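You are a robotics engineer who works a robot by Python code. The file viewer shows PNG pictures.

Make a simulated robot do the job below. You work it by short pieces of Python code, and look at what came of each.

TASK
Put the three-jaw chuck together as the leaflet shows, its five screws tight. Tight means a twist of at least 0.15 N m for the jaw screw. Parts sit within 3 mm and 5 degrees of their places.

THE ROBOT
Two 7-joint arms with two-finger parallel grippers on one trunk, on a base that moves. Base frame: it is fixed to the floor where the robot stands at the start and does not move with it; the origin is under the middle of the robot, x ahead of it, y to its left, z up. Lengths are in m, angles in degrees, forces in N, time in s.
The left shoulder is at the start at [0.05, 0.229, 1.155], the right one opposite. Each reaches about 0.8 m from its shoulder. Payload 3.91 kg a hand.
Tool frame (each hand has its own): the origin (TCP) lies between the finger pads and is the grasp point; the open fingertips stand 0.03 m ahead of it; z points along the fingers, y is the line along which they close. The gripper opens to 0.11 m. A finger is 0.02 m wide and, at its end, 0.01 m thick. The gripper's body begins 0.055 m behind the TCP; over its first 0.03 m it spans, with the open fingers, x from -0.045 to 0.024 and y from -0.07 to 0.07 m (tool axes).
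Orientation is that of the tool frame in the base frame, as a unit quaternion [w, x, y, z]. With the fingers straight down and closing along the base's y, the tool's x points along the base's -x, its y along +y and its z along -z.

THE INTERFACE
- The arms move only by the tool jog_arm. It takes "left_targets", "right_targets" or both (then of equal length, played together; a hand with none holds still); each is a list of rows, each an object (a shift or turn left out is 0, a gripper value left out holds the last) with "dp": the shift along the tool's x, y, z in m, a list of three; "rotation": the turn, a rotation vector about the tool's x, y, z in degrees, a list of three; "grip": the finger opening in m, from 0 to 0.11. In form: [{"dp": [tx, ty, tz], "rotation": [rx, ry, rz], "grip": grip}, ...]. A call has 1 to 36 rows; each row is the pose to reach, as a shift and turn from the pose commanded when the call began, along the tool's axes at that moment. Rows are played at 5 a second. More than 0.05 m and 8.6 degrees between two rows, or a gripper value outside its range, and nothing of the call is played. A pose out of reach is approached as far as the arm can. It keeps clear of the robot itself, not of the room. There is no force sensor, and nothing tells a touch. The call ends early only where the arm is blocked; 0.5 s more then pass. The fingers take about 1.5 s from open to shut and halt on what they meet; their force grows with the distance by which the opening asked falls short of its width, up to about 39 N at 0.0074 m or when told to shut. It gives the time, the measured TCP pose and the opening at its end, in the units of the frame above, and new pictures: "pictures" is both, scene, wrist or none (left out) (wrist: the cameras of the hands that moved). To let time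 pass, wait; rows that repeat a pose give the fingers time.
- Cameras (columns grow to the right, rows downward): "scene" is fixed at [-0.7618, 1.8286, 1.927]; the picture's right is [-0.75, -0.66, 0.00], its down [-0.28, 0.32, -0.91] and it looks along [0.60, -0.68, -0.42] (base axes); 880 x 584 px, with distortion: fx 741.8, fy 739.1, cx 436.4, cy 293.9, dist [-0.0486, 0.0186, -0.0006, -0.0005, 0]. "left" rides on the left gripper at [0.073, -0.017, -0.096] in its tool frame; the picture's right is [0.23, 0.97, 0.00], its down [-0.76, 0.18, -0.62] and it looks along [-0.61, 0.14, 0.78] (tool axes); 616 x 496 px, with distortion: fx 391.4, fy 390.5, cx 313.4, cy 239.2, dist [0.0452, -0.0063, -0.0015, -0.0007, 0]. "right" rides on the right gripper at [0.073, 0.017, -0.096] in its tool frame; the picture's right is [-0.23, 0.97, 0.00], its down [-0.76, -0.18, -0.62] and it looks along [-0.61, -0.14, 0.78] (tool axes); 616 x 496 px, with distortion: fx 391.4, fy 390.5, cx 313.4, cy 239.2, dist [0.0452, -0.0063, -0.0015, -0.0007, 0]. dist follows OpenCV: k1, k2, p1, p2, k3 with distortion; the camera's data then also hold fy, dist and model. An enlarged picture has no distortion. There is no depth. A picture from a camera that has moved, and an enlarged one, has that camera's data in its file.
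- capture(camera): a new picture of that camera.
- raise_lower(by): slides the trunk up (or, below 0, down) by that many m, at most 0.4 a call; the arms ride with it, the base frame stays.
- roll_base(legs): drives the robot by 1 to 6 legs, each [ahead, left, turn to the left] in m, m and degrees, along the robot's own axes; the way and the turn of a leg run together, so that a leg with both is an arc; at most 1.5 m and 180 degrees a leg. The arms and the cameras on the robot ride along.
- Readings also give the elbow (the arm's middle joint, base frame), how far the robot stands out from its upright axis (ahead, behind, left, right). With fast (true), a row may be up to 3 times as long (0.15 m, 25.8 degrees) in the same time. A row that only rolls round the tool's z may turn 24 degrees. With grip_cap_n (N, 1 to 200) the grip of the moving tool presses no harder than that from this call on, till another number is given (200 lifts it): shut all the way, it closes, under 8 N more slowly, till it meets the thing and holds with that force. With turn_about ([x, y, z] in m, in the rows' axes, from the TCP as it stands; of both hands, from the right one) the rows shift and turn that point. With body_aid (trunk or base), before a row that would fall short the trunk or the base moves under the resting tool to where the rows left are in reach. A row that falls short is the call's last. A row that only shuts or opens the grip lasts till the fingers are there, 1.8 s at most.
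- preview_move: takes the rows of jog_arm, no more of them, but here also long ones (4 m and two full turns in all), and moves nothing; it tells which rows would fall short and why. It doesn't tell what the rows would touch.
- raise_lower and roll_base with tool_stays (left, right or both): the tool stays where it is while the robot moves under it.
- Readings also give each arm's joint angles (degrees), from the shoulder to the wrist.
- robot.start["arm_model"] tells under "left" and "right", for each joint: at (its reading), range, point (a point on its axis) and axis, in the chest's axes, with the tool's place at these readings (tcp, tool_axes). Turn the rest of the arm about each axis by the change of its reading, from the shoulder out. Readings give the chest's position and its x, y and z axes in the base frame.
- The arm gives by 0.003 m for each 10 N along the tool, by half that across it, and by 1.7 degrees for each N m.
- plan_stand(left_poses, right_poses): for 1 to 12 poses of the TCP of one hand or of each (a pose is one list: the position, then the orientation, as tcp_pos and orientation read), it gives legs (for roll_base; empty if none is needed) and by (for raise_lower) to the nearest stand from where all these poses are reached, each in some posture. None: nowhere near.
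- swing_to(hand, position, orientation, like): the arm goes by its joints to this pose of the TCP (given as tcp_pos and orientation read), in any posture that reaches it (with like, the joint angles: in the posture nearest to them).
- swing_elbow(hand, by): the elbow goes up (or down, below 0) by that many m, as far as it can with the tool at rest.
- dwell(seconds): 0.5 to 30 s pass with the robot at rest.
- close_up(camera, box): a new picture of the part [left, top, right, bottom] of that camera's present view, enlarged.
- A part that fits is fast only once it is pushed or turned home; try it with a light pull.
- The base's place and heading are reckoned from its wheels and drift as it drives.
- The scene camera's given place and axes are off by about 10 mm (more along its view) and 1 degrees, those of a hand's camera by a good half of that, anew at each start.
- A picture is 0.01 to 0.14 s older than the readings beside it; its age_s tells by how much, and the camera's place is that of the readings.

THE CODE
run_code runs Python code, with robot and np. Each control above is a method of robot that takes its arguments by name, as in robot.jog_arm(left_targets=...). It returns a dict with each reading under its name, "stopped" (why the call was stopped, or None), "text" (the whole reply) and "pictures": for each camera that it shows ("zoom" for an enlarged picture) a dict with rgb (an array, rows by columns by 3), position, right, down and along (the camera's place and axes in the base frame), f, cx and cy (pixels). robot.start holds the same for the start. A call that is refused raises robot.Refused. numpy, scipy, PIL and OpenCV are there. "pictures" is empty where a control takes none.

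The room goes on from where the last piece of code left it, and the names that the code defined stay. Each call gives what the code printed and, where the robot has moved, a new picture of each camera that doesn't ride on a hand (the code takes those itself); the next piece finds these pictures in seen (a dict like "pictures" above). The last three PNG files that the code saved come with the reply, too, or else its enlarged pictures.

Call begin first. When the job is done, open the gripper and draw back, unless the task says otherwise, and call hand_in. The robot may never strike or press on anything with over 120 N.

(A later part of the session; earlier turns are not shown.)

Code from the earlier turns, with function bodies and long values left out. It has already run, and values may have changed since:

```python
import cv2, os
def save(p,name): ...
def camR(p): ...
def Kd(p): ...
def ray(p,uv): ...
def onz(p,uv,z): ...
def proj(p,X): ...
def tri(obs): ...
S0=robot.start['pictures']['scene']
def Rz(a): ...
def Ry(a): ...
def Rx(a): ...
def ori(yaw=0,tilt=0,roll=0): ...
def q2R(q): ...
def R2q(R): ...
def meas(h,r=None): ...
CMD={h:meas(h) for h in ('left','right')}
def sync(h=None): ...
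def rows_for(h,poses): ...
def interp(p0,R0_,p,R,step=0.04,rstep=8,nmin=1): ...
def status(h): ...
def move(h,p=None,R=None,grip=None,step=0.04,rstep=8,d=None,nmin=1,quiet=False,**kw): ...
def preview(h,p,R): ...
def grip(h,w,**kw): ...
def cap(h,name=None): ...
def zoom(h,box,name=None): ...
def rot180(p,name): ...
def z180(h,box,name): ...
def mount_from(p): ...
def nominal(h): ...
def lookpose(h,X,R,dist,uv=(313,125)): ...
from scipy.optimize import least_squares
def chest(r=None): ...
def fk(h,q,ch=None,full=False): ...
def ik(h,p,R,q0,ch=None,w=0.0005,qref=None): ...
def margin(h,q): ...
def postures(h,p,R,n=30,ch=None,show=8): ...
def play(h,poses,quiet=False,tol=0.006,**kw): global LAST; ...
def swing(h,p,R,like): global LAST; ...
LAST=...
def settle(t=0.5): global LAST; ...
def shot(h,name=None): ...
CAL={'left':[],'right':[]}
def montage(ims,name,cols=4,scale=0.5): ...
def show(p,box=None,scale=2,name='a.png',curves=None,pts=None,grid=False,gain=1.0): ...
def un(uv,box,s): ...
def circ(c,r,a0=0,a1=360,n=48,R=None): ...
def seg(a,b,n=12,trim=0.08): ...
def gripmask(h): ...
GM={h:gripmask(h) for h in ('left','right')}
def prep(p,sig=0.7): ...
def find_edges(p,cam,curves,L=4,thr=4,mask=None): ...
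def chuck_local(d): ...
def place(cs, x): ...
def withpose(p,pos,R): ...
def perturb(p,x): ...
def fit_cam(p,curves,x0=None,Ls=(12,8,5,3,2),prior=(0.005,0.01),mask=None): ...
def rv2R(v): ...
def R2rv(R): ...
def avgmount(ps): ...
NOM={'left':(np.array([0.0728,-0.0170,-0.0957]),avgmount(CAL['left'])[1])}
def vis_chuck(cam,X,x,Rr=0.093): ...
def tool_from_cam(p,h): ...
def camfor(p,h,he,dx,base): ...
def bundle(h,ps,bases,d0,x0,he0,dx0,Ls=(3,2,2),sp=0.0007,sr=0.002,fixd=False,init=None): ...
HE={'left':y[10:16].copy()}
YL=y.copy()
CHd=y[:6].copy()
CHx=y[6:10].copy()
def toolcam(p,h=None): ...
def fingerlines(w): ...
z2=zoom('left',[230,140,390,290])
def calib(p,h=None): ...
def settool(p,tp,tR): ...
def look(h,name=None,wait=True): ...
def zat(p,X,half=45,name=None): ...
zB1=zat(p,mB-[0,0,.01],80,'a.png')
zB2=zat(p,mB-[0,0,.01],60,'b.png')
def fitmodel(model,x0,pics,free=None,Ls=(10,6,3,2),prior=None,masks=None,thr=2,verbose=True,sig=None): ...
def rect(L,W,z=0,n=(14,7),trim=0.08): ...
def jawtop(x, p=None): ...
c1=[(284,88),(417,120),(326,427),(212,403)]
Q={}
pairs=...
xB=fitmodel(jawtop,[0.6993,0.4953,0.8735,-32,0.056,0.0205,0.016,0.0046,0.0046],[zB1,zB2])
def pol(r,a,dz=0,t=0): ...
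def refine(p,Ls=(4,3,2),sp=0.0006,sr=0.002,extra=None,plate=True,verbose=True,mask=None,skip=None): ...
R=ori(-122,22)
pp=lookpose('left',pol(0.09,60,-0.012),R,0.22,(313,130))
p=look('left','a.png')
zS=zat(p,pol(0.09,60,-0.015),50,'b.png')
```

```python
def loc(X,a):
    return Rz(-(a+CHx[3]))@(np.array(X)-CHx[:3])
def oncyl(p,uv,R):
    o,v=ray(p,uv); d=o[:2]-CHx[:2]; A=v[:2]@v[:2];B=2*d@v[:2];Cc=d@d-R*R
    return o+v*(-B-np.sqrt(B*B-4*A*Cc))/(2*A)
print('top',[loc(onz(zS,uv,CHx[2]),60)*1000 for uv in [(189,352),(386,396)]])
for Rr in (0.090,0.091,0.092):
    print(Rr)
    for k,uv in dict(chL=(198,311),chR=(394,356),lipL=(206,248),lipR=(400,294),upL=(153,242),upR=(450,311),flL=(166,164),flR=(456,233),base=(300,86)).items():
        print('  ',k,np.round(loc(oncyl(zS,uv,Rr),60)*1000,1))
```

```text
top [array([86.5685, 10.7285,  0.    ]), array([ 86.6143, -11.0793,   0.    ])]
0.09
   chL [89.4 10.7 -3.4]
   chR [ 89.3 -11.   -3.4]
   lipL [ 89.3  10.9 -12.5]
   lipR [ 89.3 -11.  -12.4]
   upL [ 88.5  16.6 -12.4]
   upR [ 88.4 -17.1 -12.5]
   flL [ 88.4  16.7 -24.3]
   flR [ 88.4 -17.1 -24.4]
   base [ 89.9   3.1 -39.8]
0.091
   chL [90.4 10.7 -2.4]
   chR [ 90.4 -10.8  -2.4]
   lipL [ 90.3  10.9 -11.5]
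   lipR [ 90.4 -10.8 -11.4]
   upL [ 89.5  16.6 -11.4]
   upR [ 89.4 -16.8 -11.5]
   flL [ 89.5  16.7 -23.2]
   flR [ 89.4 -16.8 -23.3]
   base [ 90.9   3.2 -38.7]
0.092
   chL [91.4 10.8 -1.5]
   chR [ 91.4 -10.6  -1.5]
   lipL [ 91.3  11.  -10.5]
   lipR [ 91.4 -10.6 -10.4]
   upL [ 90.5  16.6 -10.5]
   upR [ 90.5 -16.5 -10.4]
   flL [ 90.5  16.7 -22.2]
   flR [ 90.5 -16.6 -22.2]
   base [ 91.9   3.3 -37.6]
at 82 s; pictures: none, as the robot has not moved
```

```python
pS=p
move('left',[0.66,0.50,1.06],ori(-90,0))
move('left',[0.68,0.56,1.10],ori(-30,0))
C=CHx[:3].copy()
viewsR=[(0,0,0,0.33),(35,0,0,0.30),(70,0,0,0.30),(110,0,0,0.30),(150,0,0,0.28),(90,-15,0,0.30),(40,-20,0,0.28),(0,-18,0,0.3),(-35,-10,0,0.30),(-70,0,0,0.3),(-30,10,0,0.27),(0,0,20,0.28),(20,0,-10,0.26),(0,0,0,0.22)]
for v in viewsR:
    R=ori(*v[:3]); p=lookpose('right',C,R,v[3],(313,150))
    q,e=ik('right',p,R,[110,5,-100,100,105,-80,82-v[0]])
    print(v,p,np.round(q),round(e,3))
```

```text
left t=83 p=[0.6603 0.4995 1.0603] err_mm=[ 0.3 -0.5  0.3] rot_err=[ 0.   -0.16 -0.08] grip=0.1101 J=[118.0, 45.3, -110.9, 98.0, 109.0, -87.1, -41.8]
left t=85 p=[0.6793 0.5604 1.1003] err_mm=[-0.7  0.4  0.3] rot_err=[-0.06 -0.22  0.09] grip=0.1101 J=[124.2, 47.7, -115.4, 88.9, 112.2, -91.5, 6.2]
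(0, 0, 0, 0.33) [0.504  0.3328 1.102 ] [112.   6. -85. 103. 113. -92.  98.] 0.0
(35, 0, 0, 0.3) [0.5192 0.2961 1.075 ] [112.  13. -91. 109. 112. -87.  60.] 0.0
(70, 0, 0, 0.3) [0.5406 0.27   1.075 ] [115.  18. -96. 109. 114. -85.  19.] 0.0
(110, 0, 0, 0.3) [0.578  0.2613 1.075 ] [ 116.   18. -100.  102.  114.  -84.  -29.] 0.0
(150, 0, 0, 0.28) [0.606  0.2846 1.057 ] [ 114.   13. -101.   94.  113.  -83.  -72.] 0.0
(90, -15, 0, 0.3) [0.5586 0.3092 1.0833] [ 126.   -1. -107.   90.  125.  -90.   -9.] 0.0
(40, -20, 0, 0.28) [0.572  0.3316 1.0634] [ 115.   -5. -107.   75.  131.  -97.   33.] 0.0
(0, -18, 0, 0.3) [0.5731 0.3298 1.0834] [  99.    4.  -82.   80.  116. -104.   81.] 0.0
(-35, -10, 0, 0.3) [0.5593 0.341  1.0819] [105.   8. -87.  91. 114. -90. 120.] 0.0
(-70, 0, 0, 0.3) [0.5646 0.3727 1.075 ] [114.  -1. -96.  87. 114. -86. 156.] 0.0
(-30, 10, 0, 0.27) [0.5183 0.3588 1.0385] [ 118.   -3. -101.  101.  109.  -80.  130.] 0.0
(0, 0, 20, 0.28) [0.5251 0.2738 1.0513] [109.  30. -94. 121. 106. -66.  90.] 0.0
(20, 0, -10, 0.26) [0.5248 0.3346 1.0354] [ 116.   -1. -101.  100.  112.  -85.   76.] 0.0
(0, 0, 0, 0.22) [0.5505 0.3217 1.003 ] [ 110.    7. -103.  102.  107.  -77.   91.] 0.0
at 85 s; pictures: scene
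```

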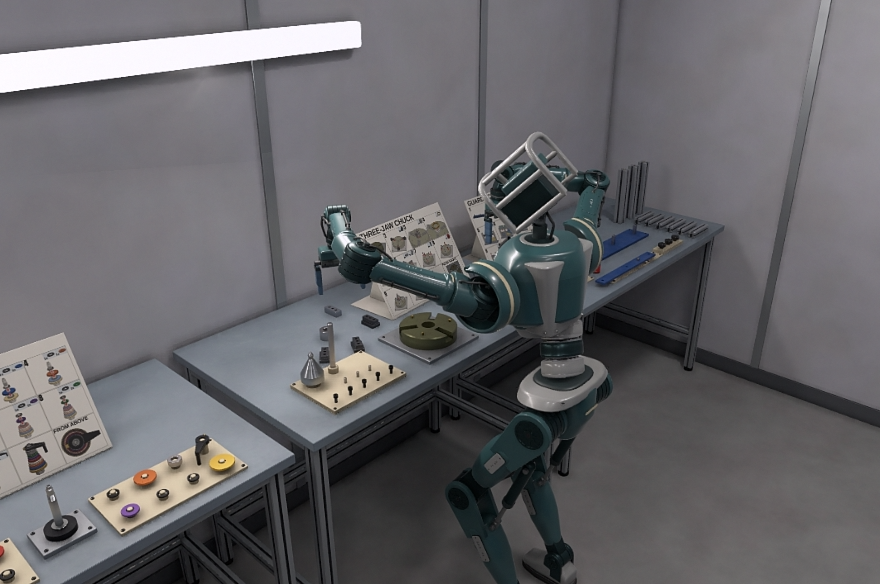

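```python
move('left',[0.66,0.62,1.12],ori(-10,0))
move('right',[0.58,0.15,1.11],ori(0))
for v in viewsR:
    R=ori(*v[:3]); p=lookpose('right',C,R,v[3],(313,150))
    move('right',p,R,quiet=True)
    q=shot('right'); CAL['right'].append(q); print(status('right')[:165])
montage(CAL['right'],'m.png')
```

```text
left t=86 p=[0.6603 0.6207 1.1209] err_mm=[0.3 0.7 0.9] rot_err=[-0.13 -0.22  0.13] grip=0.1101 J=[130.0, 55.4, -118.4, 89.2, 111.4, -95.7, 19.2]
right t=88 p=[0.5794 0.1501 1.1111] err_mm=[-0.6  0.1  1.1] rot_err=[0.11 0.23 0.11] grip=0.1097 J=[130.4, 35.9, -110.6, 110.2, 121.9, -84.3, 67.0]
right t=90 p=[0.5034 0.3316 1.1023] err_mm=[-0.6 -1.2  0.3] rot_err=[0.23 0.11 0.23] grip=0.1097 J=[131.2, 5.2, -103.0, 103.2, 129.6, -74.9, 87.9]
right t=91 p=[0.5187 0.2964 1.0749] err_mm=[-0.5  0.3 -0.1] rot_err=[ 0.15  0.29 -0.09] grip=0.1097 J=[123.2, 12.2, -101.5, 108.6, 120.5, -77.0, 55.0]
right t=94 p=[0.5398 0.2695 1.0754] err_mm=[-0.8 -0.5  0.4] rot_err=[ 0.03  0.16 -0.04] grip=0.1097 J=[117.7, 17.7, -97.9, 108.5, 115.6, -83.0, 17.6]
right t=96 p=[0.5772 0.2612 1.0751] err_mm=[-0.8 -0.1  0.1] rot_err=[0.16 0.03 0.04] grip=0.1097 J=[112.3, 19.1, -94.9, 102.6, 111.2, -87.8, -27.5]
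right t=98 p=[0.6049 0.2838 1.0568] err_mm=[-1.1 -0.8 -0.2] rot_err=[ 0.06  0.22 -0.13] grip=0.1097 J=[106.0, 14.2, -92.7, 94.6, 105.8, -90.0, -69.5]
right t=100 p=[0.5573 0.3108 1.0818] err_mm=[-1.3  1.6 -1.5] rot_err=[-0.03  0.1   0.15] grip=0.1097 J=[117.3, 0.9, -98.8, 90.5, 116.6, -97.4, -4.1]
right t=102 p=[0.571  0.3301 1.0624] err_mm=[-1.  -1.5 -1. ] rot_err=[-0.37  0.09 -0.03] grip=0.1097 J=[115.1, -4.7, -105.9, 75.2, 130.3, -97.5, 34.0]
right t=105 p=[0.5724 0.3281 1.0826] err_mm=[-0.7 -1.7 -0.8] rot_err=[ 0.13 -0.05  0.1 ] grip=0.1097 J=[119.8, 2.1, -108.8, 80.0, 139.8, -86.5, 68.1]
right t=106 p=[0.557  0.3406 1.0812] err_mm=[-2.3 -0.4 -0.7] rot_err=[-0.13  0.03  0.07] grip=0.1097 J=[128.3, 3.7, -112.8, 91.6, 139.5, -70.5, 106.2]
right t=108 p=[0.5636 0.3726 1.0753] err_mm=[-1.  -0.1  0.3] rot_err=[-0.03  0.16 -0.05] grip=0.1097 J=[133.6, -7.2, -117.0, 86.6, 139.5, -68.6, 143.2]
right t=111 p=[0.5153 0.3575 1.0401] err_mm=[-3.  -1.3  1.6] rot_err=[ 0.11  0.11 -0.13] grip=0.1097 J=[135.2, -8.2, -113.3, 101.5, 125.6, -64.7, 122.1]
right t=112 p=[0.5214 0.274  1.0498] err_mm=[-3.7  0.2 -1.5] rot_err=[ 0.15 -0.25  0.07] grip=0.1097 J=[124.9, 27.1, -110.7, 121.8, 117.2, -52.0, 84.4]
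right t=114 p=[0.5229 0.3336 1.0354] err_mm=[-1.9 -1.  -0. ] rot_err=[ 0.05  0.25 -0.13] grip=0.1097 J=[125.8, -3.5, -109.1, 99.7, 121.5, -76.3, 71.1]
right t=116 p=[0.5483 0.3214 1.0036] err_mm=[-2.2 -0.3  0.6] rot_err=[ 0.   -0.   -0.11] grip=0.1097 J=[122.5, 2.9, -115.0, 102.4, 120.2, -63.9, 85.4]
at 116 s; pictures: scene, m.png
```

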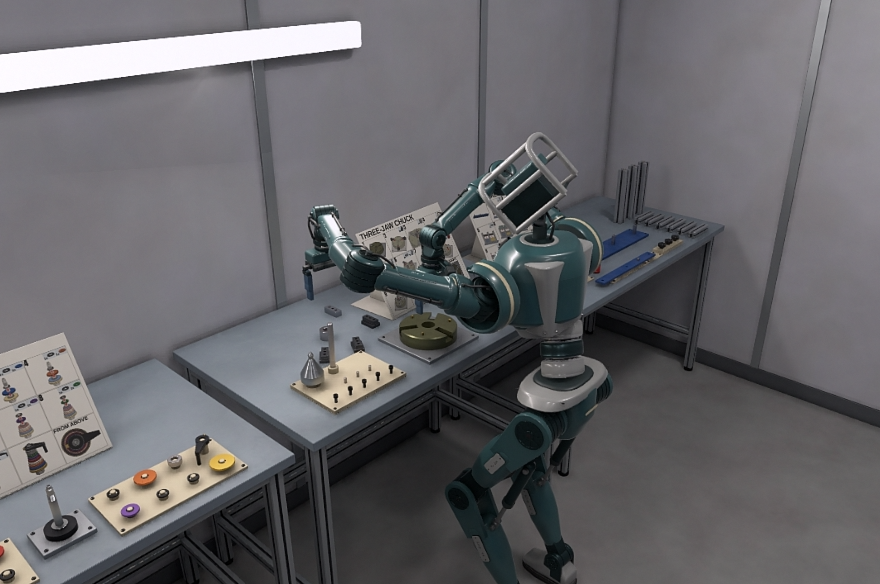

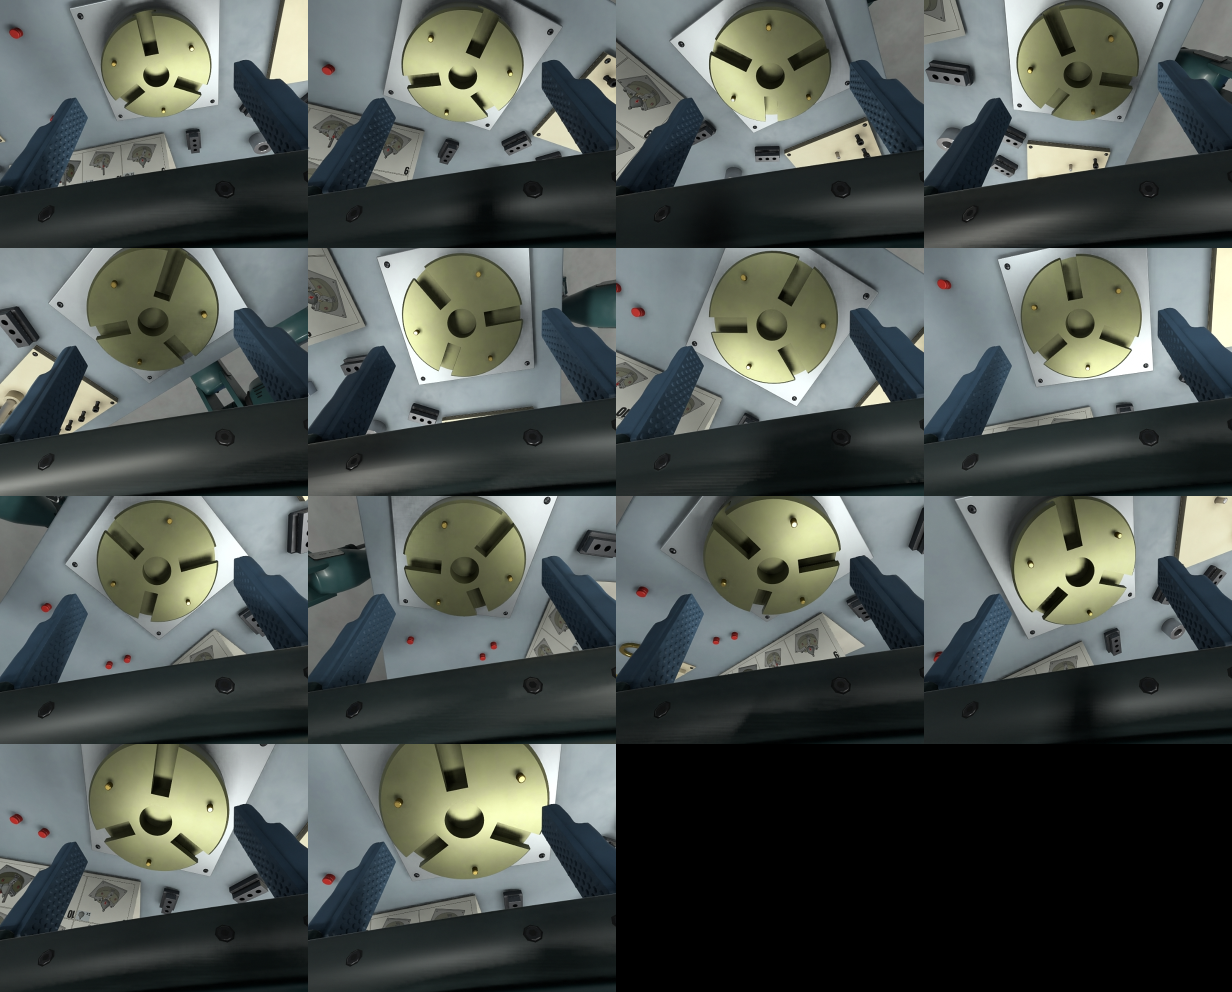

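```python
def chuck_local(d):
    Rt,rh,w,r0,ps,dz=d; cs=[circ([0,0,0],rh,n=40)]
    for k in range(3):
        R=Rz(180+120*k); ro=np.sqrt(Rt**2-w**2)
        for a,b,n in [([r0,w,0],[ro,w,0],12),([r0,-w,0],[ro,-w,0],12),([r0,-w,0],[r0,w,0],6)]:
            cs.append(seg(a,b,n,0.1)@R.T)
    for k in range(3): cs.append(circ([0,0,0],Rt,180+120*k+14,180+120*k+106,20))
    for k in range(3): cs.append(circ([0,0,-0.003],Rt+0.003,180+120*k+14,180+120*k+106,20))
    for k in range(4): cs.append(seg([ps,-ps,-dz],[ps,ps,-dz],20,0.03)@Rz(90*k).T)
    return cs
def vis_chuck(cam,X,x,Rr=0.093):
    o=cam['position']; ok=np.ones(len(X),bool)
    low=X[:,2]<x[2]-0.01
    for z in (x[2],x[2]-0.02):
        s=(z-o[2])/(X[:,2]-o[2]); P=o+(X-o)*s[:,None]
        ok&=~(low&(np.hypot(P[:,0]-x[0],P[:,1]-x[1])<Rr))
    i0=130; T=X[i0:i0+60]; Lw=X[i0+60:i0+120]
    n=T-np.array(x[:3]); n[:,2]=0; n/=np.linalg.norm(n,axis=1,keepdims=True); v=o-T; dist=np.linalg.norm(v,axis=1); v/=dist[:,None]
    side=(v*n).sum(1); cham=side+v[:,2]; sep=0.003*cham/dist*cam['f']
    ok[i0:i0+60]&=(sep<0.3)|(sep>2.6); ok[i0+60:i0+120]&=(sep>2.6)&(side<0)
    return ok
NOM['right']=(np.array([0.0728,0.0170,-0.0957]),avgmount(CAL['right'])[1]); print(avgmount(CAL['right']))
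d0=np.array([0.087,0.0214,0.01075,0.0346,0.110,0.0403])
def bundle(h,ps,bases,d0,x0,he0,dx0,Ls=(3,2,2),sp=0.0006,sr=0.0016,dsig=(.002,.002,.002,.002,1e-5,.002),init=None):
    n=len(ps); y=np.r_[d0,x0,he0,dx0.ravel()]
    for it,L in enumerate(Ls):
        cs=place(chuck_local(y[:6]),y[6:10]); E=[]
        for i,p in enumerate(ps):
            cam=init[i] if (init and it==0) else camfor(p,h,y[10:16],y[16+6*i:22+6*i],bases[i])[0]
            U,N,G=find_edges(p,cam,cs,L,mask=GM[h]); ok=(G>0)&vis_chuck(cam,np.vstack(cs),y[6:10]); E.append((U[ok],N[ok],np.minimum(G[ok]/25,1),ok))
        def f(y):
            X=np.vstack(place(chuck_local(y[:6]),y[6:10])); out=[]
            for i,p in enumerate(ps):
                dx=y[16+6*i:22+6*i]; cam=camfor(p,h,y[10:16],dx,bases[i])[0]; U,N,w,ok=E[i]
                e=w*((proj(cam,X[ok])-U)*N).sum(1)
                s=3.0 if (init and it==0) else 0.3
                out+= [np.sign(e)*np.sqrt(np.log1p((e/s)**2))*s/0.5,dx[:3]/sp,dx[3:]/sr]
            out+=[y[10:13]/0.01,y[13:16]/0.02,(y[:6]-d0)/np.array(dsig)]
            return np.concatenate(out)
        sc=np.full(len(y),1e-3); sc[9]=0.1
        s=least_squares(f,y,x_scale=sc,max_nfev=8); y=s.x
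        print(L,'cost',round(s.cost,1),len(s.fun))
    cov=np.linalg.inv(s.jac.T@s.jac); sd=np.sqrt(np.diag(cov))
    print('dims',y[:6]*1000,sd[:6]*1000);print('pose',y[6:10],sd[6:10]);print('he',y[10:16]*1000,sd[10:16]*1000)
    print('dx sd',y[16:].reshape(-1,6).std(0)*1000)
    return y,sd
def base_of(p,h):
    tp,tR=tool_from_cam(p.get('raw',p),h); tp2,tR2=p['tool']
    return 0.5*tp+0.5*tp2, rv2R(0.4*R2rv(tR2@tR.T))@tR
ps=CAL['left']+[pS]
init=[camfor(p,'left',YL[10:16],YL[16+6*i:22+6*i],tool_from_cam(p,'left'))[0] for i,p in enumerate(CAL['left'])]+[pS]
yl,sd=bundle('left',ps,[base_of(p,'left') for p in ps],d0,CHx,HE['left'],np.zeros((len(ps),6)),init=init)
```

```text
(array([ 0.0725,  0.0174, -0.0965]), array([[-0.2275, -0.7613, -0.6072],
       [ 0.9738, -0.1778, -0.1419],
       [ 0.0001, -0.6236,  0.7818]]))
3 cost 619.6 3155
2 cost 109.2 3158
2 cost 109.4 3152
dims [ 86.5255  21.3119  10.6851  34.4885 110.0001  41.6197] [0.0383 0.0211 0.0156 0.0295 0.01   0.1167]
pose [ 0.5718  0.3174  0.9009 -2.388 ] [0.0002 0.0002 0.0007 0.1353]
he [ 3.2638 -0.4069  1.2671 -5.6888 -7.3417 -7.9021] [0.2496 0.3483 0.7388 0.6623 1.4535 1.9261]
dx sd [0.4737 0.3305 0.3431 0.6735 0.718  0.594 ]
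at 116 s; pictures: none, as the robot has not moved
```

```python
cs=place(chuck_local(yl[:6]),yl[6:10]); init=[]
for p in CAL['right']:
    x,E,e=fit_cam(p,cs[:13]+cs[16:],mask=GM['right']); init.append(perturb(p,x)); print(np.round(x*1000,1),round(e,2))
ps=CAL['right']
yr,sd=bundle('right',ps,[base_of(p,'right') for p in ps],yl[:6],yl[6:10],np.zeros(6),np.zeros((len(ps),6)),init=init)
```

```text
[ 1.7 -2.9  0.9 -7.2 -1.5  8.8] 0.08
[ 2.2 -1.8  2.  -5.6 -3.8  8.1] 0.09
[ 4.2 -2.9  1.1 -1.1 -8.4  9.5] 0.13
[ 3.1 -0.6  1.5 -2.6 -0.9  8.8] 0.09
[ 3.1 -2.2  1.5 -1.2  0.3 10. ] 0.11
[  8.6  -7.9   8.2 -22.8 -19.1   2.8] 0.29
[ 2.7 -3.1  3.3 -7.6 -2.   8.9] 0.08
[  4.8  -8.8   7.3 -29.5 -13.7   7.6] 0.25
[  1.8 -10.6   9.2 -30.   -0.    9.3] 0.25
[ 2.8  0.1  2.8 -2.6  1.2 11.2] 0.11
[ 1.8 -3.1  2.5 -6.3 -1.6  8.4] 0.08
[ 0.3 -0.8  1.3 -7.7 -2.2  7.2] 0.09
[ 1.6 -2.6  2.9 -6.  -0.5  7.7] 0.07
[ 1.7 -2.1  2.7 -7.5 -2.1  8.1] 0.09
3 cost 726.7 2886
2 cost 152.9 2858
2 cost 82.2 2999
dims [ 86.5306  21.3678  10.7285  34.4475 109.9999  41.5671] [0.0479 0.024  0.0173 0.0334 0.01   0.153 ]
pose [ 0.5717  0.3182  0.903  -2.4426] [0.0002 0.0002 0.001  0.1788]
he [-0.0774  3.2     0.4667 -6.8392 -2.5447  9.6743] [0.3095 0.4023 0.962  0.7631 1.8358 2.5852]
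dx sd [0.3687 0.3539 0.4715 0.5582 0.573  0.5786]
at 116 s; pictures: none, as the robot has not moved
```

```python
HE={'left':yl[10:16].copy(),'right':yr[10:16].copy()}
CHd=(yl[:6]+yr[:6])/2; CHX={'left':yl[6:10].copy(),'right':yr[6:10].copy()}; CHx=CHX['left'].copy()
grip('right',0.0); settle()
z3=zoom('right',[230,140,390,290]); w=LAST['right_grip_width']; print(w)
a=show(toolcam(z2),(130,30,520,330),2,None,fingerlines(0),gain=1.6)
b=show(toolcam(z3),(130,30,520,330),2,None,fingerlines(0),gain=1.6)
montage([a,b],'m.png',2,1)
move('right',[0.58,0.15,1.10],ori(0),grip=0.11)
R=ori(0,0); move('right',lookpose('right',[0.62,-0.08,0.86],R,0.40,(313,150)),R)
W1=look('right','a.png')
```

```text
right t=118 p=[0.5483 0.3214 1.0037] err_mm=[-2.2 -0.3  0.7] rot_err=[ 0.   -0.   -0.11] grip=0.0 J=[122.5, 2.9, -115.0, 102.4, 120.2, -63.9, 85.4]
0.0
right t=120 p=[0.5777 0.1479 1.1016] err_mm=[-2.3 -2.1  1.6] rot_err=[ 0.11  0.11 -0.11] grip=0.1073 J=[133.5, 34.9, -115.9, 111.6, 123.2, -80.0, 65.9]
right t=121 p=[ 0.5227 -0.0541  1.1225] err_mm=[-0.3  3.  -1.3] rot_err=[0.11 0.23 0.  ] grip=0.1098 J=[146.5, 74.7, -120.6, 120.5, 114.5, -104.0, 45.4]
at 122 s; pictures: scene, m.png, a.png
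```

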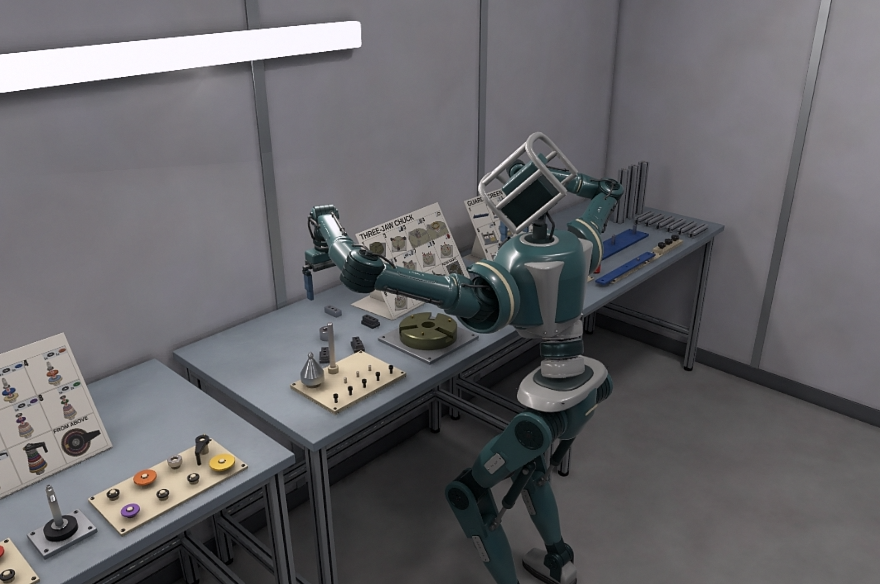

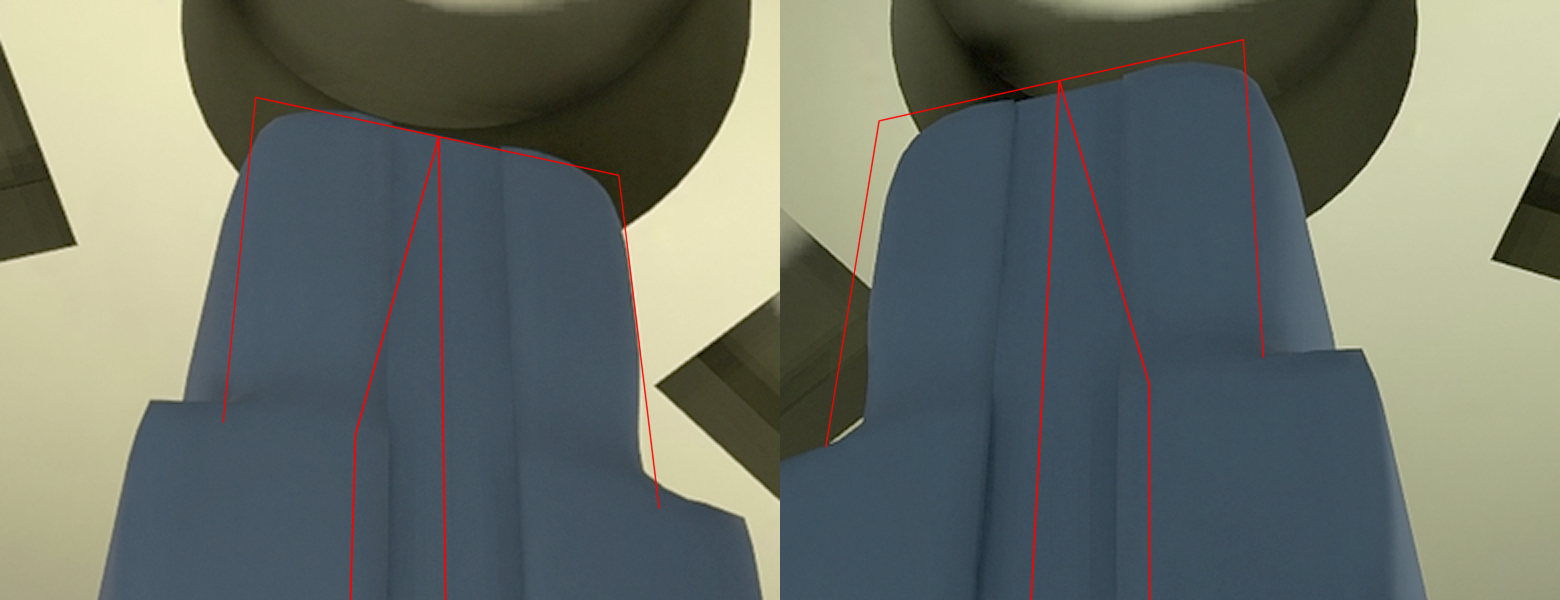

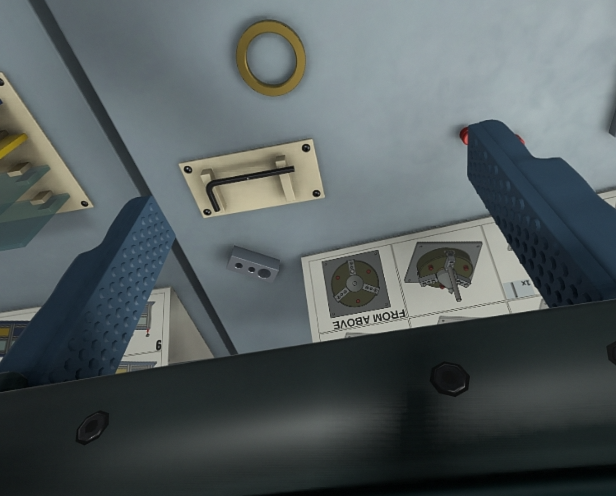

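```python
FOBS={'left':(z2,np.array([352.3,98.8])),'right':(z3,np.array([274.5,74.3]))}
def fing_res(h,he):
    z,uv=FOBS[h]; t,Rm=NOM[h]; cam=withpose(z,t+he[:3],Rm@rv2R(he[3:]))
    e=proj(cam,np.array([0.01,0,0.03]))-uv
    ey=proj(cam,np.array([0.01,0.001,0.03]))-proj(cam,np.array([0.01,0,0.03])); s=np.linalg.norm(ey); ey/=s
    return np.array([e@ey/s/0.08,(e[1]*ey[0]-e[0]*ey[1])/s/0.25])
import inspect
def bundle2(h,ps,y,Ls=(2,2),sp=0.0006,sr=0.0016,zc=0.9015):
    bases=[base_of(p,h) for p in ps]; y=y.copy()
    for it,L in enumerate(Ls):
        cs=place(chuck_local(y[:6]),y[6:10]); E=[]
        for i,p in enumerate(ps):
            cam=camfor(p,h,y[10:16],y[16+6*i:22+6*i],bases[i])[0]
            U,N,G=find_edges(p,cam,cs,L,mask=GM[h]); ok=(G>0)&vis_chuck(cam,np.vstack(cs),y[6:10]); E.append((U[ok],N[ok],np.minimum(G[ok]/25,1),ok))
        def f(y):
            X=np.vstack(place(chuck_local(y[:6]),y[6:10])); out=[]
            for i,p in enumerate(ps):
                dx=y[16+6*i:22+6*i]; cam=camfor(p,h,y[10:16],dx,bases[i])[0]; U,N,w,ok=E[i]
                e=w*((proj(cam,X[ok])-U)*N).sum(1); s=0.3
                out+= [np.sign(e)*np.sqrt(np.log1p((e/s)**2))*s/0.5,dx[:3]/sp,dx[3:]/sr]
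            out+=[fing_res(h,y[10:16]),[(y[4]-0.110)/2e-4,(y[8]-zc)/0.0007]]
            return np.concatenate(out)
        sc=np.full(len(y),1e-3); sc[9]=0.1
        s=least_squares(f,y,x_scale=sc,max_nfev=8); y=s.x
    cov=np.linalg.inv(s.jac.T@s.jac); sd=np.sqrt(np.diag(cov))
    print('dims',y[:6]*1000);print('pose',y[6:10],sd[6:10]);print('he',y[10:16]*1000,sd[10:16]*1000,fing_res(h,y[10:16]))
    return y
yl2=bundle2('left',CAL['left']+[pS],yl); yr2=bundle2('right',CAL['right'],yr)
HE={'left':yl2[10:16].copy(),'right':yr2[10:16].copy()}
CHd=(yl2[:6]+yr2[:6])/2; CHx=(yl2[6:10]+yr2[6:10])/2; print(CHd,CHx)
```

```text
dims [ 86.5454  21.3162  10.6868  34.497  110.025   41.6291]
pose [ 0.5717  0.3172  0.9009 -2.2682] [0.0002 0.0002 0.0004 0.1148]
he [ 3.2594 -0.8909  1.1748 -5.764  -6.057  -9.548 ] [0.3132 0.1883 0.5862 0.6548 1.2318 1.6576] [-0.4634 -0.1976]
dims [ 86.4859  21.3572  10.7237  34.4306 109.9388  41.5522]
pose [ 0.5717  0.318   0.9021 -2.2308] [0.0002 0.0002 0.0005 0.1491]
he [-0.0112  2.4409  1.5343 -6.8579 -0.3361  6.6981] [0.346  0.2145 0.6352 0.753  1.5226 2.1813] [-0.5743 -0.3915]
[0.0865 0.0213 0.0107 0.0345 0.11   0.0416] [ 0.5717  0.3176  0.9015 -2.2495]
at 122 s; pictures: none, as the robot has not moved
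```

```python
move('right',[0.58,0.02,1.12],ori(0))
R=ori(-30); move('left',[0.60,0.40,1.05],R)
move('left',lookpose('left',CHx[:3],R,0.25,(313,140)),R)
def Terr(p):
    tp,tR=p['T']; pc,Rc=p['cmd']; return np.round((tp-pc)*1000,2),np.round(np.degrees(R2rv(tR@Rc.T)),2)
for d in [(0,0,0),(0.5,0,0),(0.5,0,0),(-1,0,0),(0,0.5,0),(0,-1,0),(0,0,-1),(0,0,-5),(0,0,-10),(0,0,-10),(2,0,0),(0,0,10)]:
    move('left',d=np.array(d)/1000,quiet=True); p=look('left'); e0=Terr(p)[0]; refine(p,verbose=False); print(d,'read',e0,'vis',*Terr(p))
```

```text
right t=123 p=[0.5798 0.0199 1.1194] err_mm=[-0.2 -0.1 -0.6] rot_err=[-0.11  0.23  0.  ] grip=0.1098 J=[139.0, 55.6, -120.4, 112.5, 118.5, -91.8, 50.6]
left t=125 p=[0.5992 0.3998 1.0463] err_mm=[-0.8 -0.2 -3.7] rot_err=[-0.22  0.06 -0.02] grip=0.1101 J=[122.3, 34.4, -113.4, 109.9, 113.9, -78.0, 37.1]
left t=126 p=[0.5446 0.3253 1.0333] err_mm=[-0.3  1.1 -1.8] rot_err=[-0.03 -0.11  0.09] grip=0.1101 J=[122.4, 22.9, -110.5, 115.3, 115.1, -72.4, 52.7]
(0, 0, 0) read [-0.19  0.88 -1.85] vis [ 0.03  0.38 -0.94] [-0.23  0.03  0.07]
(0.5, 0, 0) read [ 0.68 -1.08 -1.37] vis [ 0.38 -0.51 -0.93] [-0.18  0.1   0.05]
(0.5, 0, 0) read [-0.24  0.78 -1.15] vis [ 0.52  0.3  -0.93] [-0.21  0.07  0.05]
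(-1, 0, 0) read [-0.47  0.01  0.4 ] vis [0.08 0.32 0.16] [-0.2   0.05  0.05]
(0, 0.5, 0) read [-0.56  0.7  -0.89] vis [ 0.04  0.67 -0.48] [-0.23  0.    0.06]
(0, -1, 0) read [-1.24 -0.25 -1.12] vis [-0.08  0.08 -0.53] [-0.19  0.02  0.06]
(0, 0, -1) read [ 0.15 -0.16 -1.01] vis [ 0.05  0.14 -0.61] [-0.19  0.08  0.08]
(0, 0, -5) read [-0.59  0.25 -1.47] vis [-0.07  0.13 -0.58] [-0.18  0.01  0.06]
(0, 0, -10) read [-0.11 -0.17  0.64] vis [0.3  0.05 0.98] [-0.19  0.04  0.06]
(0, 0, -10) read [-1.62  0.64  0.65] vis [-0.31 -0.15  0.01] [-0.21  0.04  0.04]
(2, 0, 0) read [-0.33 -0.27 -1.24] vis [ 0.26 -0.38 -0.85] [-0.18  0.06  0.06]
(0, 0, 10) read [ 0.36 -0.85 -0.19] vis [ 0.02 -0.63 -0.07] [-0.18  0.06  0.06]
at 138 s; pictures: scene
```

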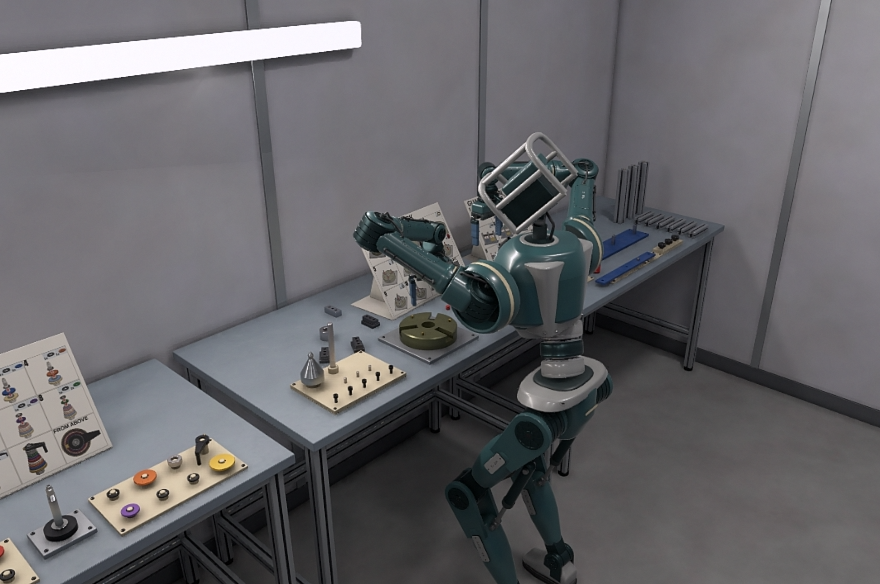

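```python
ZT=0.8500
JM=[0.0555,0.0200,0.0161,0.0046,0.0046]
def udir(a): return np.array([np.cos(np.radians(a)),np.sin(np.radians(a)),0])
move('left',[0.62,0.40,1.02],ori(-32))
g=np.array([0.6994,0.4953,0.96])+0.018*udir(-32)
move('left',g+[0,0,0.03],ori(-32),grip=0.045)
move('left',g+[0,0,-0.02])
p=look('left'); z=zat(p,[0.6994,0.4953,0.874],85)
xB=fitmodel(jawtop,[0.6994,0.4953,0.8745,-32]+JM,[z],free=[0,1,2,3],Ls=(14,8,4,2)); print(xB)
xB2=fitmodel(jawtop,xB,[z],free=[0,1,2,3,4,5,7,8],Ls=(3,2)); print(xB2)
show(z,None,1.5,'a.png',jawtop(xB2),gain=1.5)
```

```text
left t=139 p=[0.6199 0.4014 1.0213] err_mm=[-0.1  1.4  1.3] rot_err=[0.   0.   0.09] grip=0.1101 J=[118.3, 33.2, -114.9, 106.6, 110.5, -75.9, 33.4]
left t=140 p=[0.7153 0.4868 0.99  ] err_mm=[0.6 1.  0. ] rot_err=[-0.19  0.17 -0.05] grip=0.0445 J=[111.3, 35.6, -118.3, 85.2, 109.1, -76.7, 10.7]
left t=141 p=[0.7136 0.4855 0.9397] err_mm=[-1.1 -0.3 -0.3] rot_err=[ 0.11 -0.03 -0.05] grip=0.0445 J=[105.8, 35.4, -119.2, 85.5, 105.1, -71.8, 12.0]
fit: n 102 median px 0.22 inl 0.93
[  0.6989   0.4953   0.8744 -31.9978   0.0555   0.02     0.0161   0.0046   0.0046]
fit: n 102 median px 0.17 inl 0.95
[  0.6987   0.4953   0.8749 -32.0067   0.0553   0.0199   0.0161   0.0046   0.0046]
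at 142 s; pictures: scene, a.png
```

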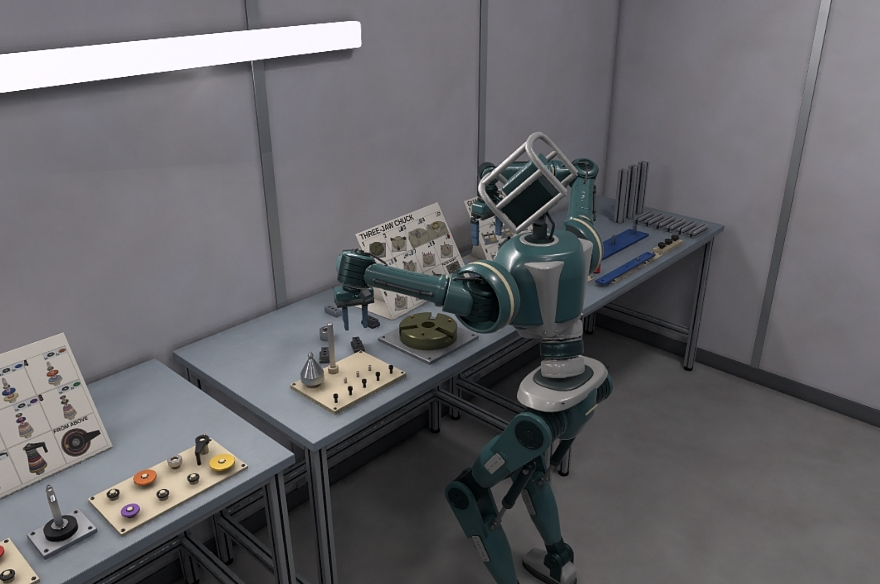

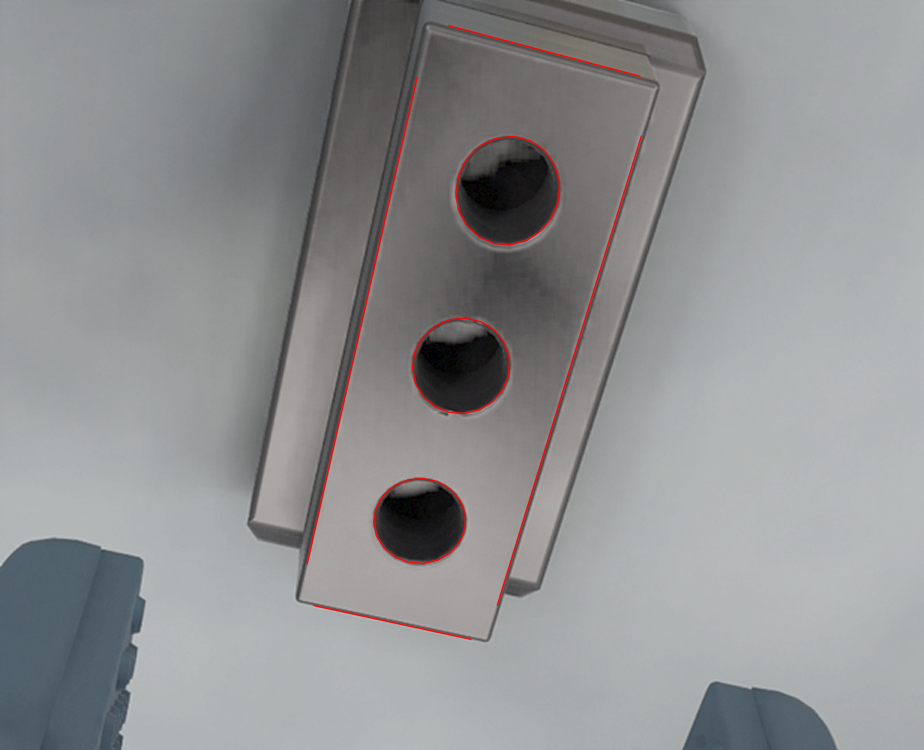

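```python
def rebase(h,p,rot=True):
    "take the pose seen in picture p as where the commanded pose really is"
    CMD[h]=(p['T'][0].copy(),p['T'][1].copy() if rot else CMD[h][1])
rebase('left',p)
g=xB[:3]+0.017*udir(xB[3])+[0,0,0.0195]
move('left',g,ori(xB[3]),step=0.015)
p=look('left'); z=zat(p,xB[:3],100); x1=fitmodel(jawtop,xB,[z],free=[0,1,2,3],Ls=(14,8,4,2)); print(x1, p['T'][1].T@(x1[:3]-p['T'][0]))
show(z,None,1,'a.png',jawtop(x1),gain=1.5)
```

```text
left t=143 p=[0.7119 0.4862 0.8952] err_mm=[-1.4 -0.1  1.3] rot_err=[ 0.11 -0.03 -0.05] grip=0.0445 J=[102.0, 34.3, -121.7, 84.4, 103.3, -66.7, 12.2]
fit: n 94 median px 0.58 inl 0.69
[  0.7      0.495    0.8732 -32.2413   0.0555   0.02     0.0161   0.0046   0.0046] [0.0152 0.0005 0.0214]
at 144 s; pictures: scene, a.png
```

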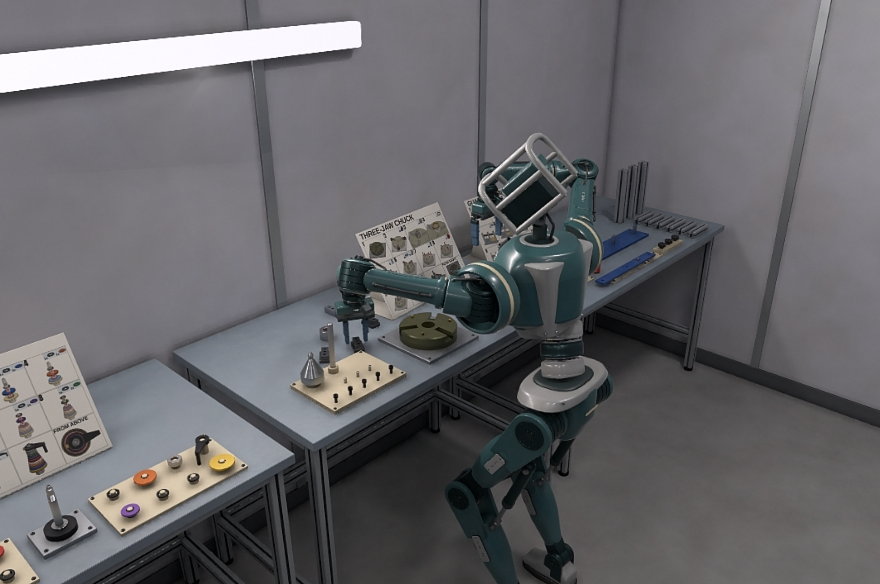

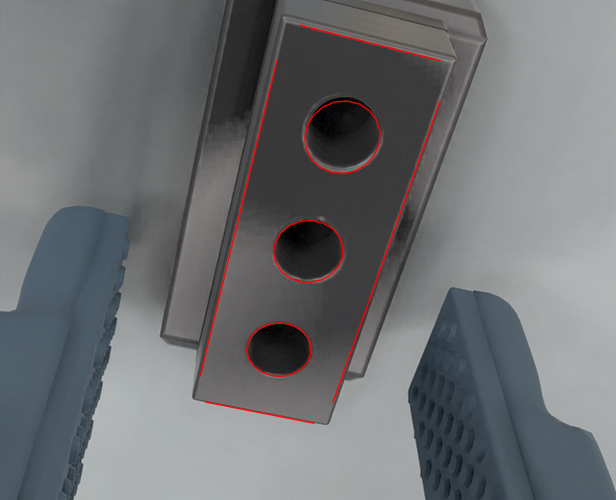

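```python
move('left',d=[0.001,-0.0006,-0.0012])
grip('left',0.0)
p0=look('left'); z0=zat(p0,xB[:3],100)
move('left',d=[0,0,0.04],step=0.015)
p=look('left'); z=zoom('left',[200,30,446,230]); settool(z,*p['T'])
def jaw6(x,p=None,dims=None):
    # pose in the tool frame: x,y,z, rx,ry,rz (rad); the jaw's z points against the tool's z
    d=dims or JM
    cs=rect(d[0],d[1])+[circ([k*d[2],0,0],d[3] if k else d[4],n=20) for k in (-1,0,1)]
    R=rv2R(x[3:6])@np.diag([1.,-1,-1]); return [c@R.T+x[:3] for c in cs]
xh=fitmodel(jaw6,[0.0165,0,0.0195,0,0,0],[toolcam(z)],Ls=(14,8,4,2),prior=[.003,.0005,.002,.005,.01,.005]); print(xh*1000)
show(toolcam(z),None,1.5,'a.png',jaw6(xh),gain=1.5)
```

```text
left t=144 p=[0.7135 0.4875 0.8938] err_mm=[-0.8  1.8  1.1] rot_err=[0.03 0.11 0.06] grip=0.0445 J=[101.8, 34.2, -121.6, 84.0, 103.3, -66.7, 12.0]
left t=145 p=[0.7135 0.4874 0.8939] err_mm=[-0.8  1.7  1.2] rot_err=[0.03 0.11 0.06] grip=0.0204 J=[101.8, 34.2, -121.6, 84.0, 103.3, -66.7, 12.0]
left t=146 p=[0.7149 0.4875 0.9334] err_mm=[0.6 1.8 0.7] rot_err=[-0.11  0.03  0.06] grip=0.0204 J=[105.6, 35.2, -120.1, 85.1, 105.3, -70.7, 11.6]
fit: n 88 median px 0.43 inl 0.82
[ 16.0091   0.2885  21.6551   0.5529 -26.4606  -1.5991]
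at 147 s; pictures: scene, a.png
```

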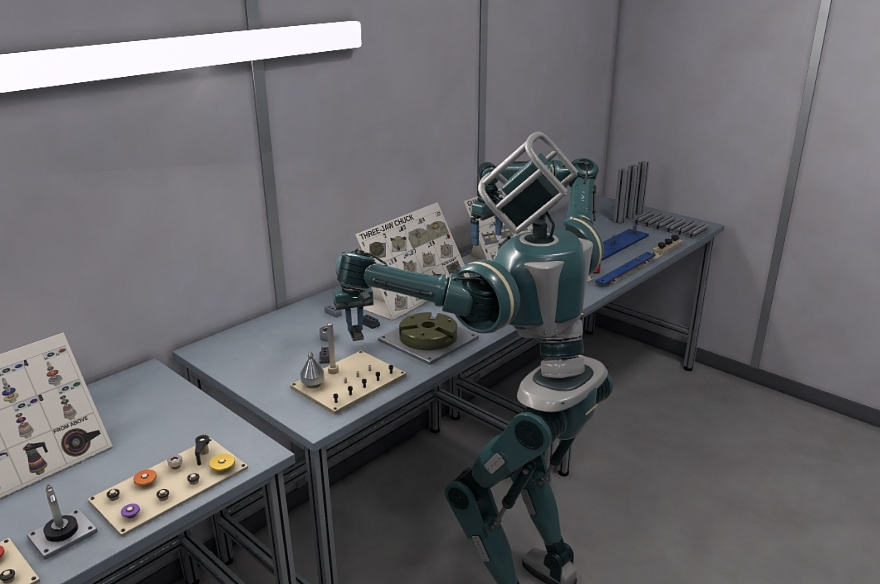

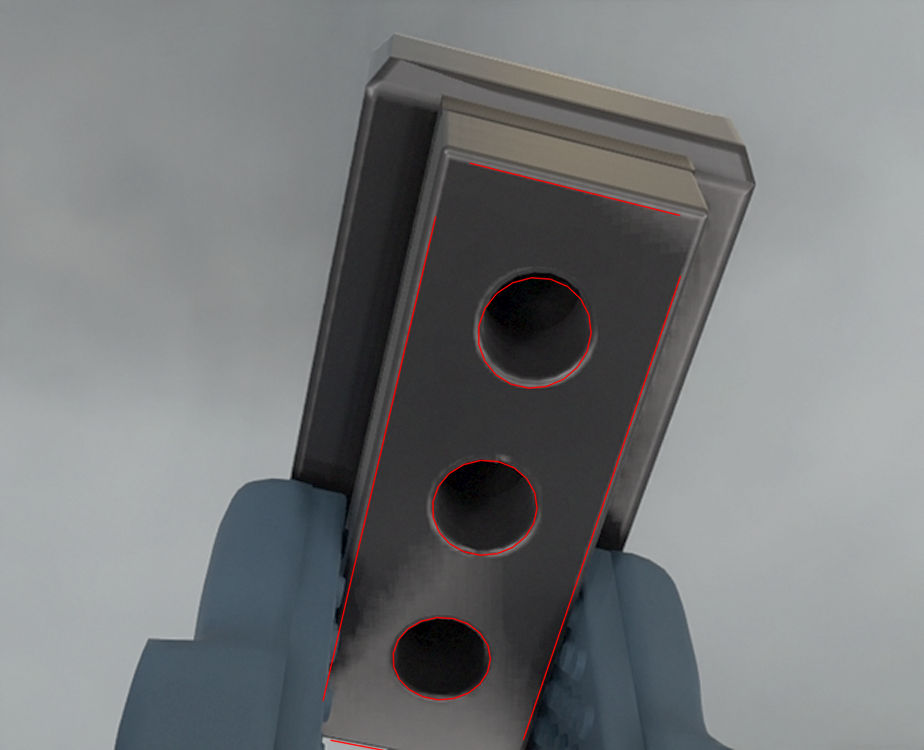

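```python
xh0=fitmodel(jaw6,[0.0165,0,0.0195,0,0,0],[toolcam(z0)],Ls=(14,8,4,2),prior=[.003,.0005,.002,.005,.01,.005]); print(xh0*1000)
def rewarp(src,dst):
    K1,_=Kd(src);K2,_=Kd(dst); H=K2@np.linalg.inv(K1)
    return cv2.warpPerspective(src['rgb'],H,dst['rgb'].shape[1::-1],flags=cv2.INTER_CUBIC)
a=rewarp(z0,z); b=z['rgb']
g=lambda im:(255*(cv2.cvtColor(im,cv2.COLOR_RGB2GRAY)/255.)**0.6).astype(np.uint8)
show(np.stack([g(a),g(b),g(b)],-1),None,1.5,'a.png')
zs=zoom('scene',[325,305,385,355],'b.png')
```

```text
fit: n 93 median px 0.37 inl 0.76
[ 16.0356   0.2851  21.6724   1.0227 -20.6744  -1.375 ]
at 147 s; pictures: a.png, b.png
```

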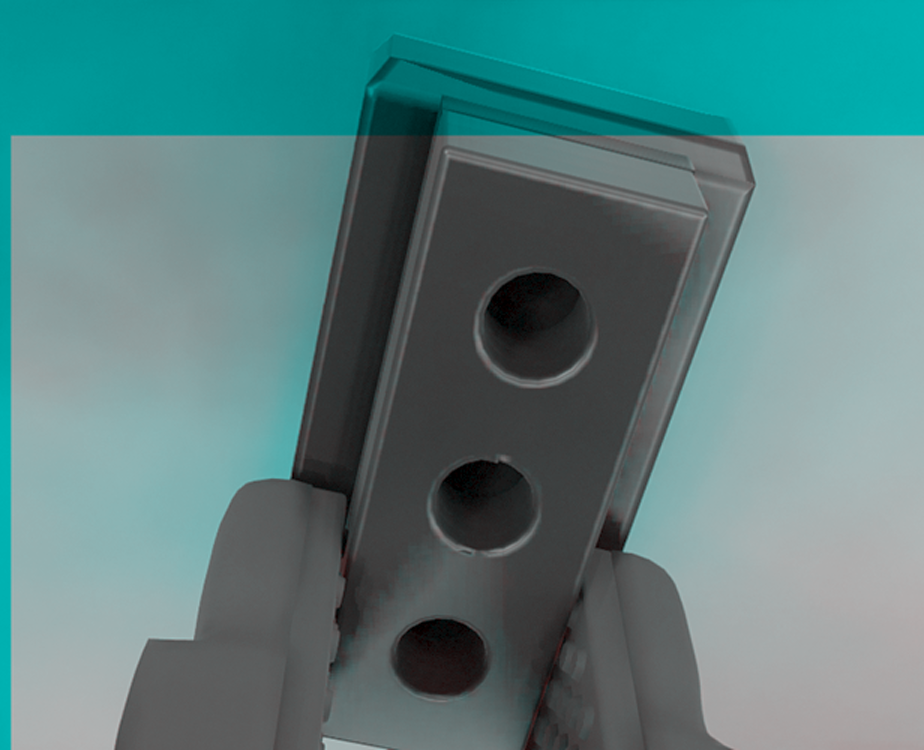

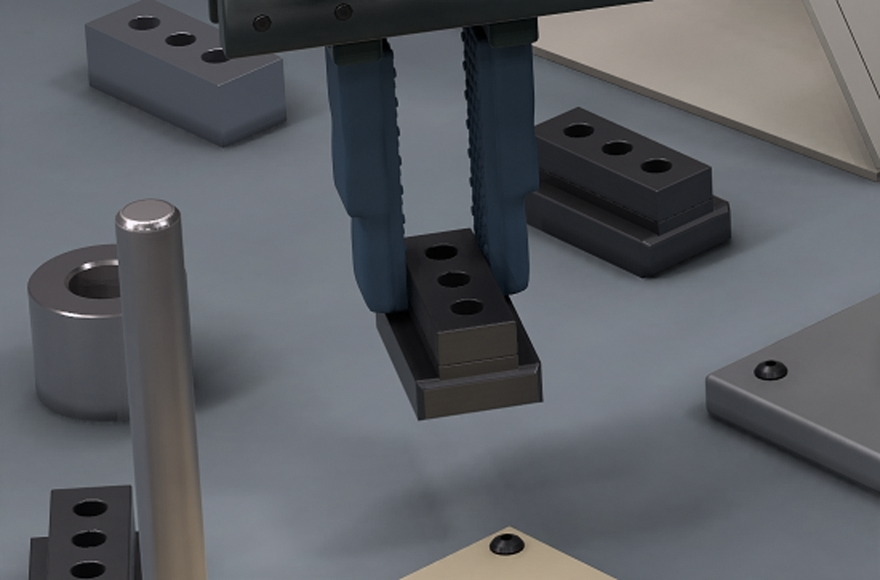

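```python
zs=zoom('scene',[372,300,492,370])
cs=place(chuck_local(CHd),CHx)
# first guess: shift so that the hole lands on its picture
print(proj(zs,CHx[:3]))
show(zs,None,1,'a.png',cs)
```

```text
[458.1261 190.9196]
at 147 s; pictures: a.png
```

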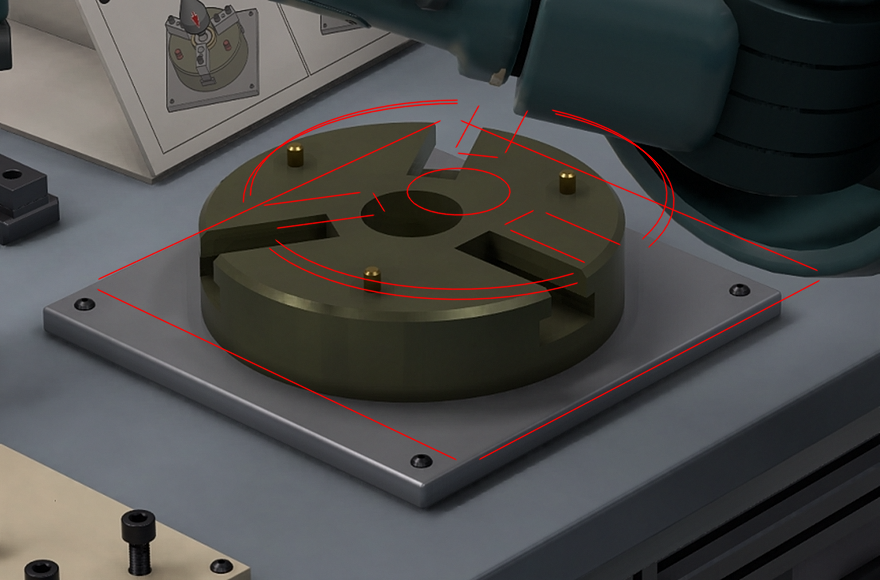

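```python
x0=np.array([0,0,0,0,0,0.]); 
s=least_squares(lambda a:proj(perturb(zs,np.r_[0,0,0,a,0]),CHx[:3])-[411,213],[0,0]); x0[3:5]=s.x
d_=CHd.copy(); d_[5]=0.0405
cs=place(chuck_local(d_),CHx); use=cs[:13]
x,E,e=fit_cam(zs,use,x0,Ls=(8,5,3,2),prior=(0.02,0.02)); print(x*1000,e)
SX=x.copy()
def szoom(X,half=25,name=None):
    "scene zoom round a world point, with the corrected camera"
    u,v=proj(perturb(S0,SX),np.array(X,float)); hw=half*880/584
    z=zoom('scene',[u-hw,v-half,u+hw,v+half],name); c=perturb(z,SX); c['hand']='scene'; return c
show(perturb(zs,SX),None,1.5,'a.png',cs,gain=1.5)
```

```text
[  9.4143 -12.1051 -17.9837  -0.9911   4.8552   8.7859] 0.06413226010372802
at 147 s; pictures: a.png
```

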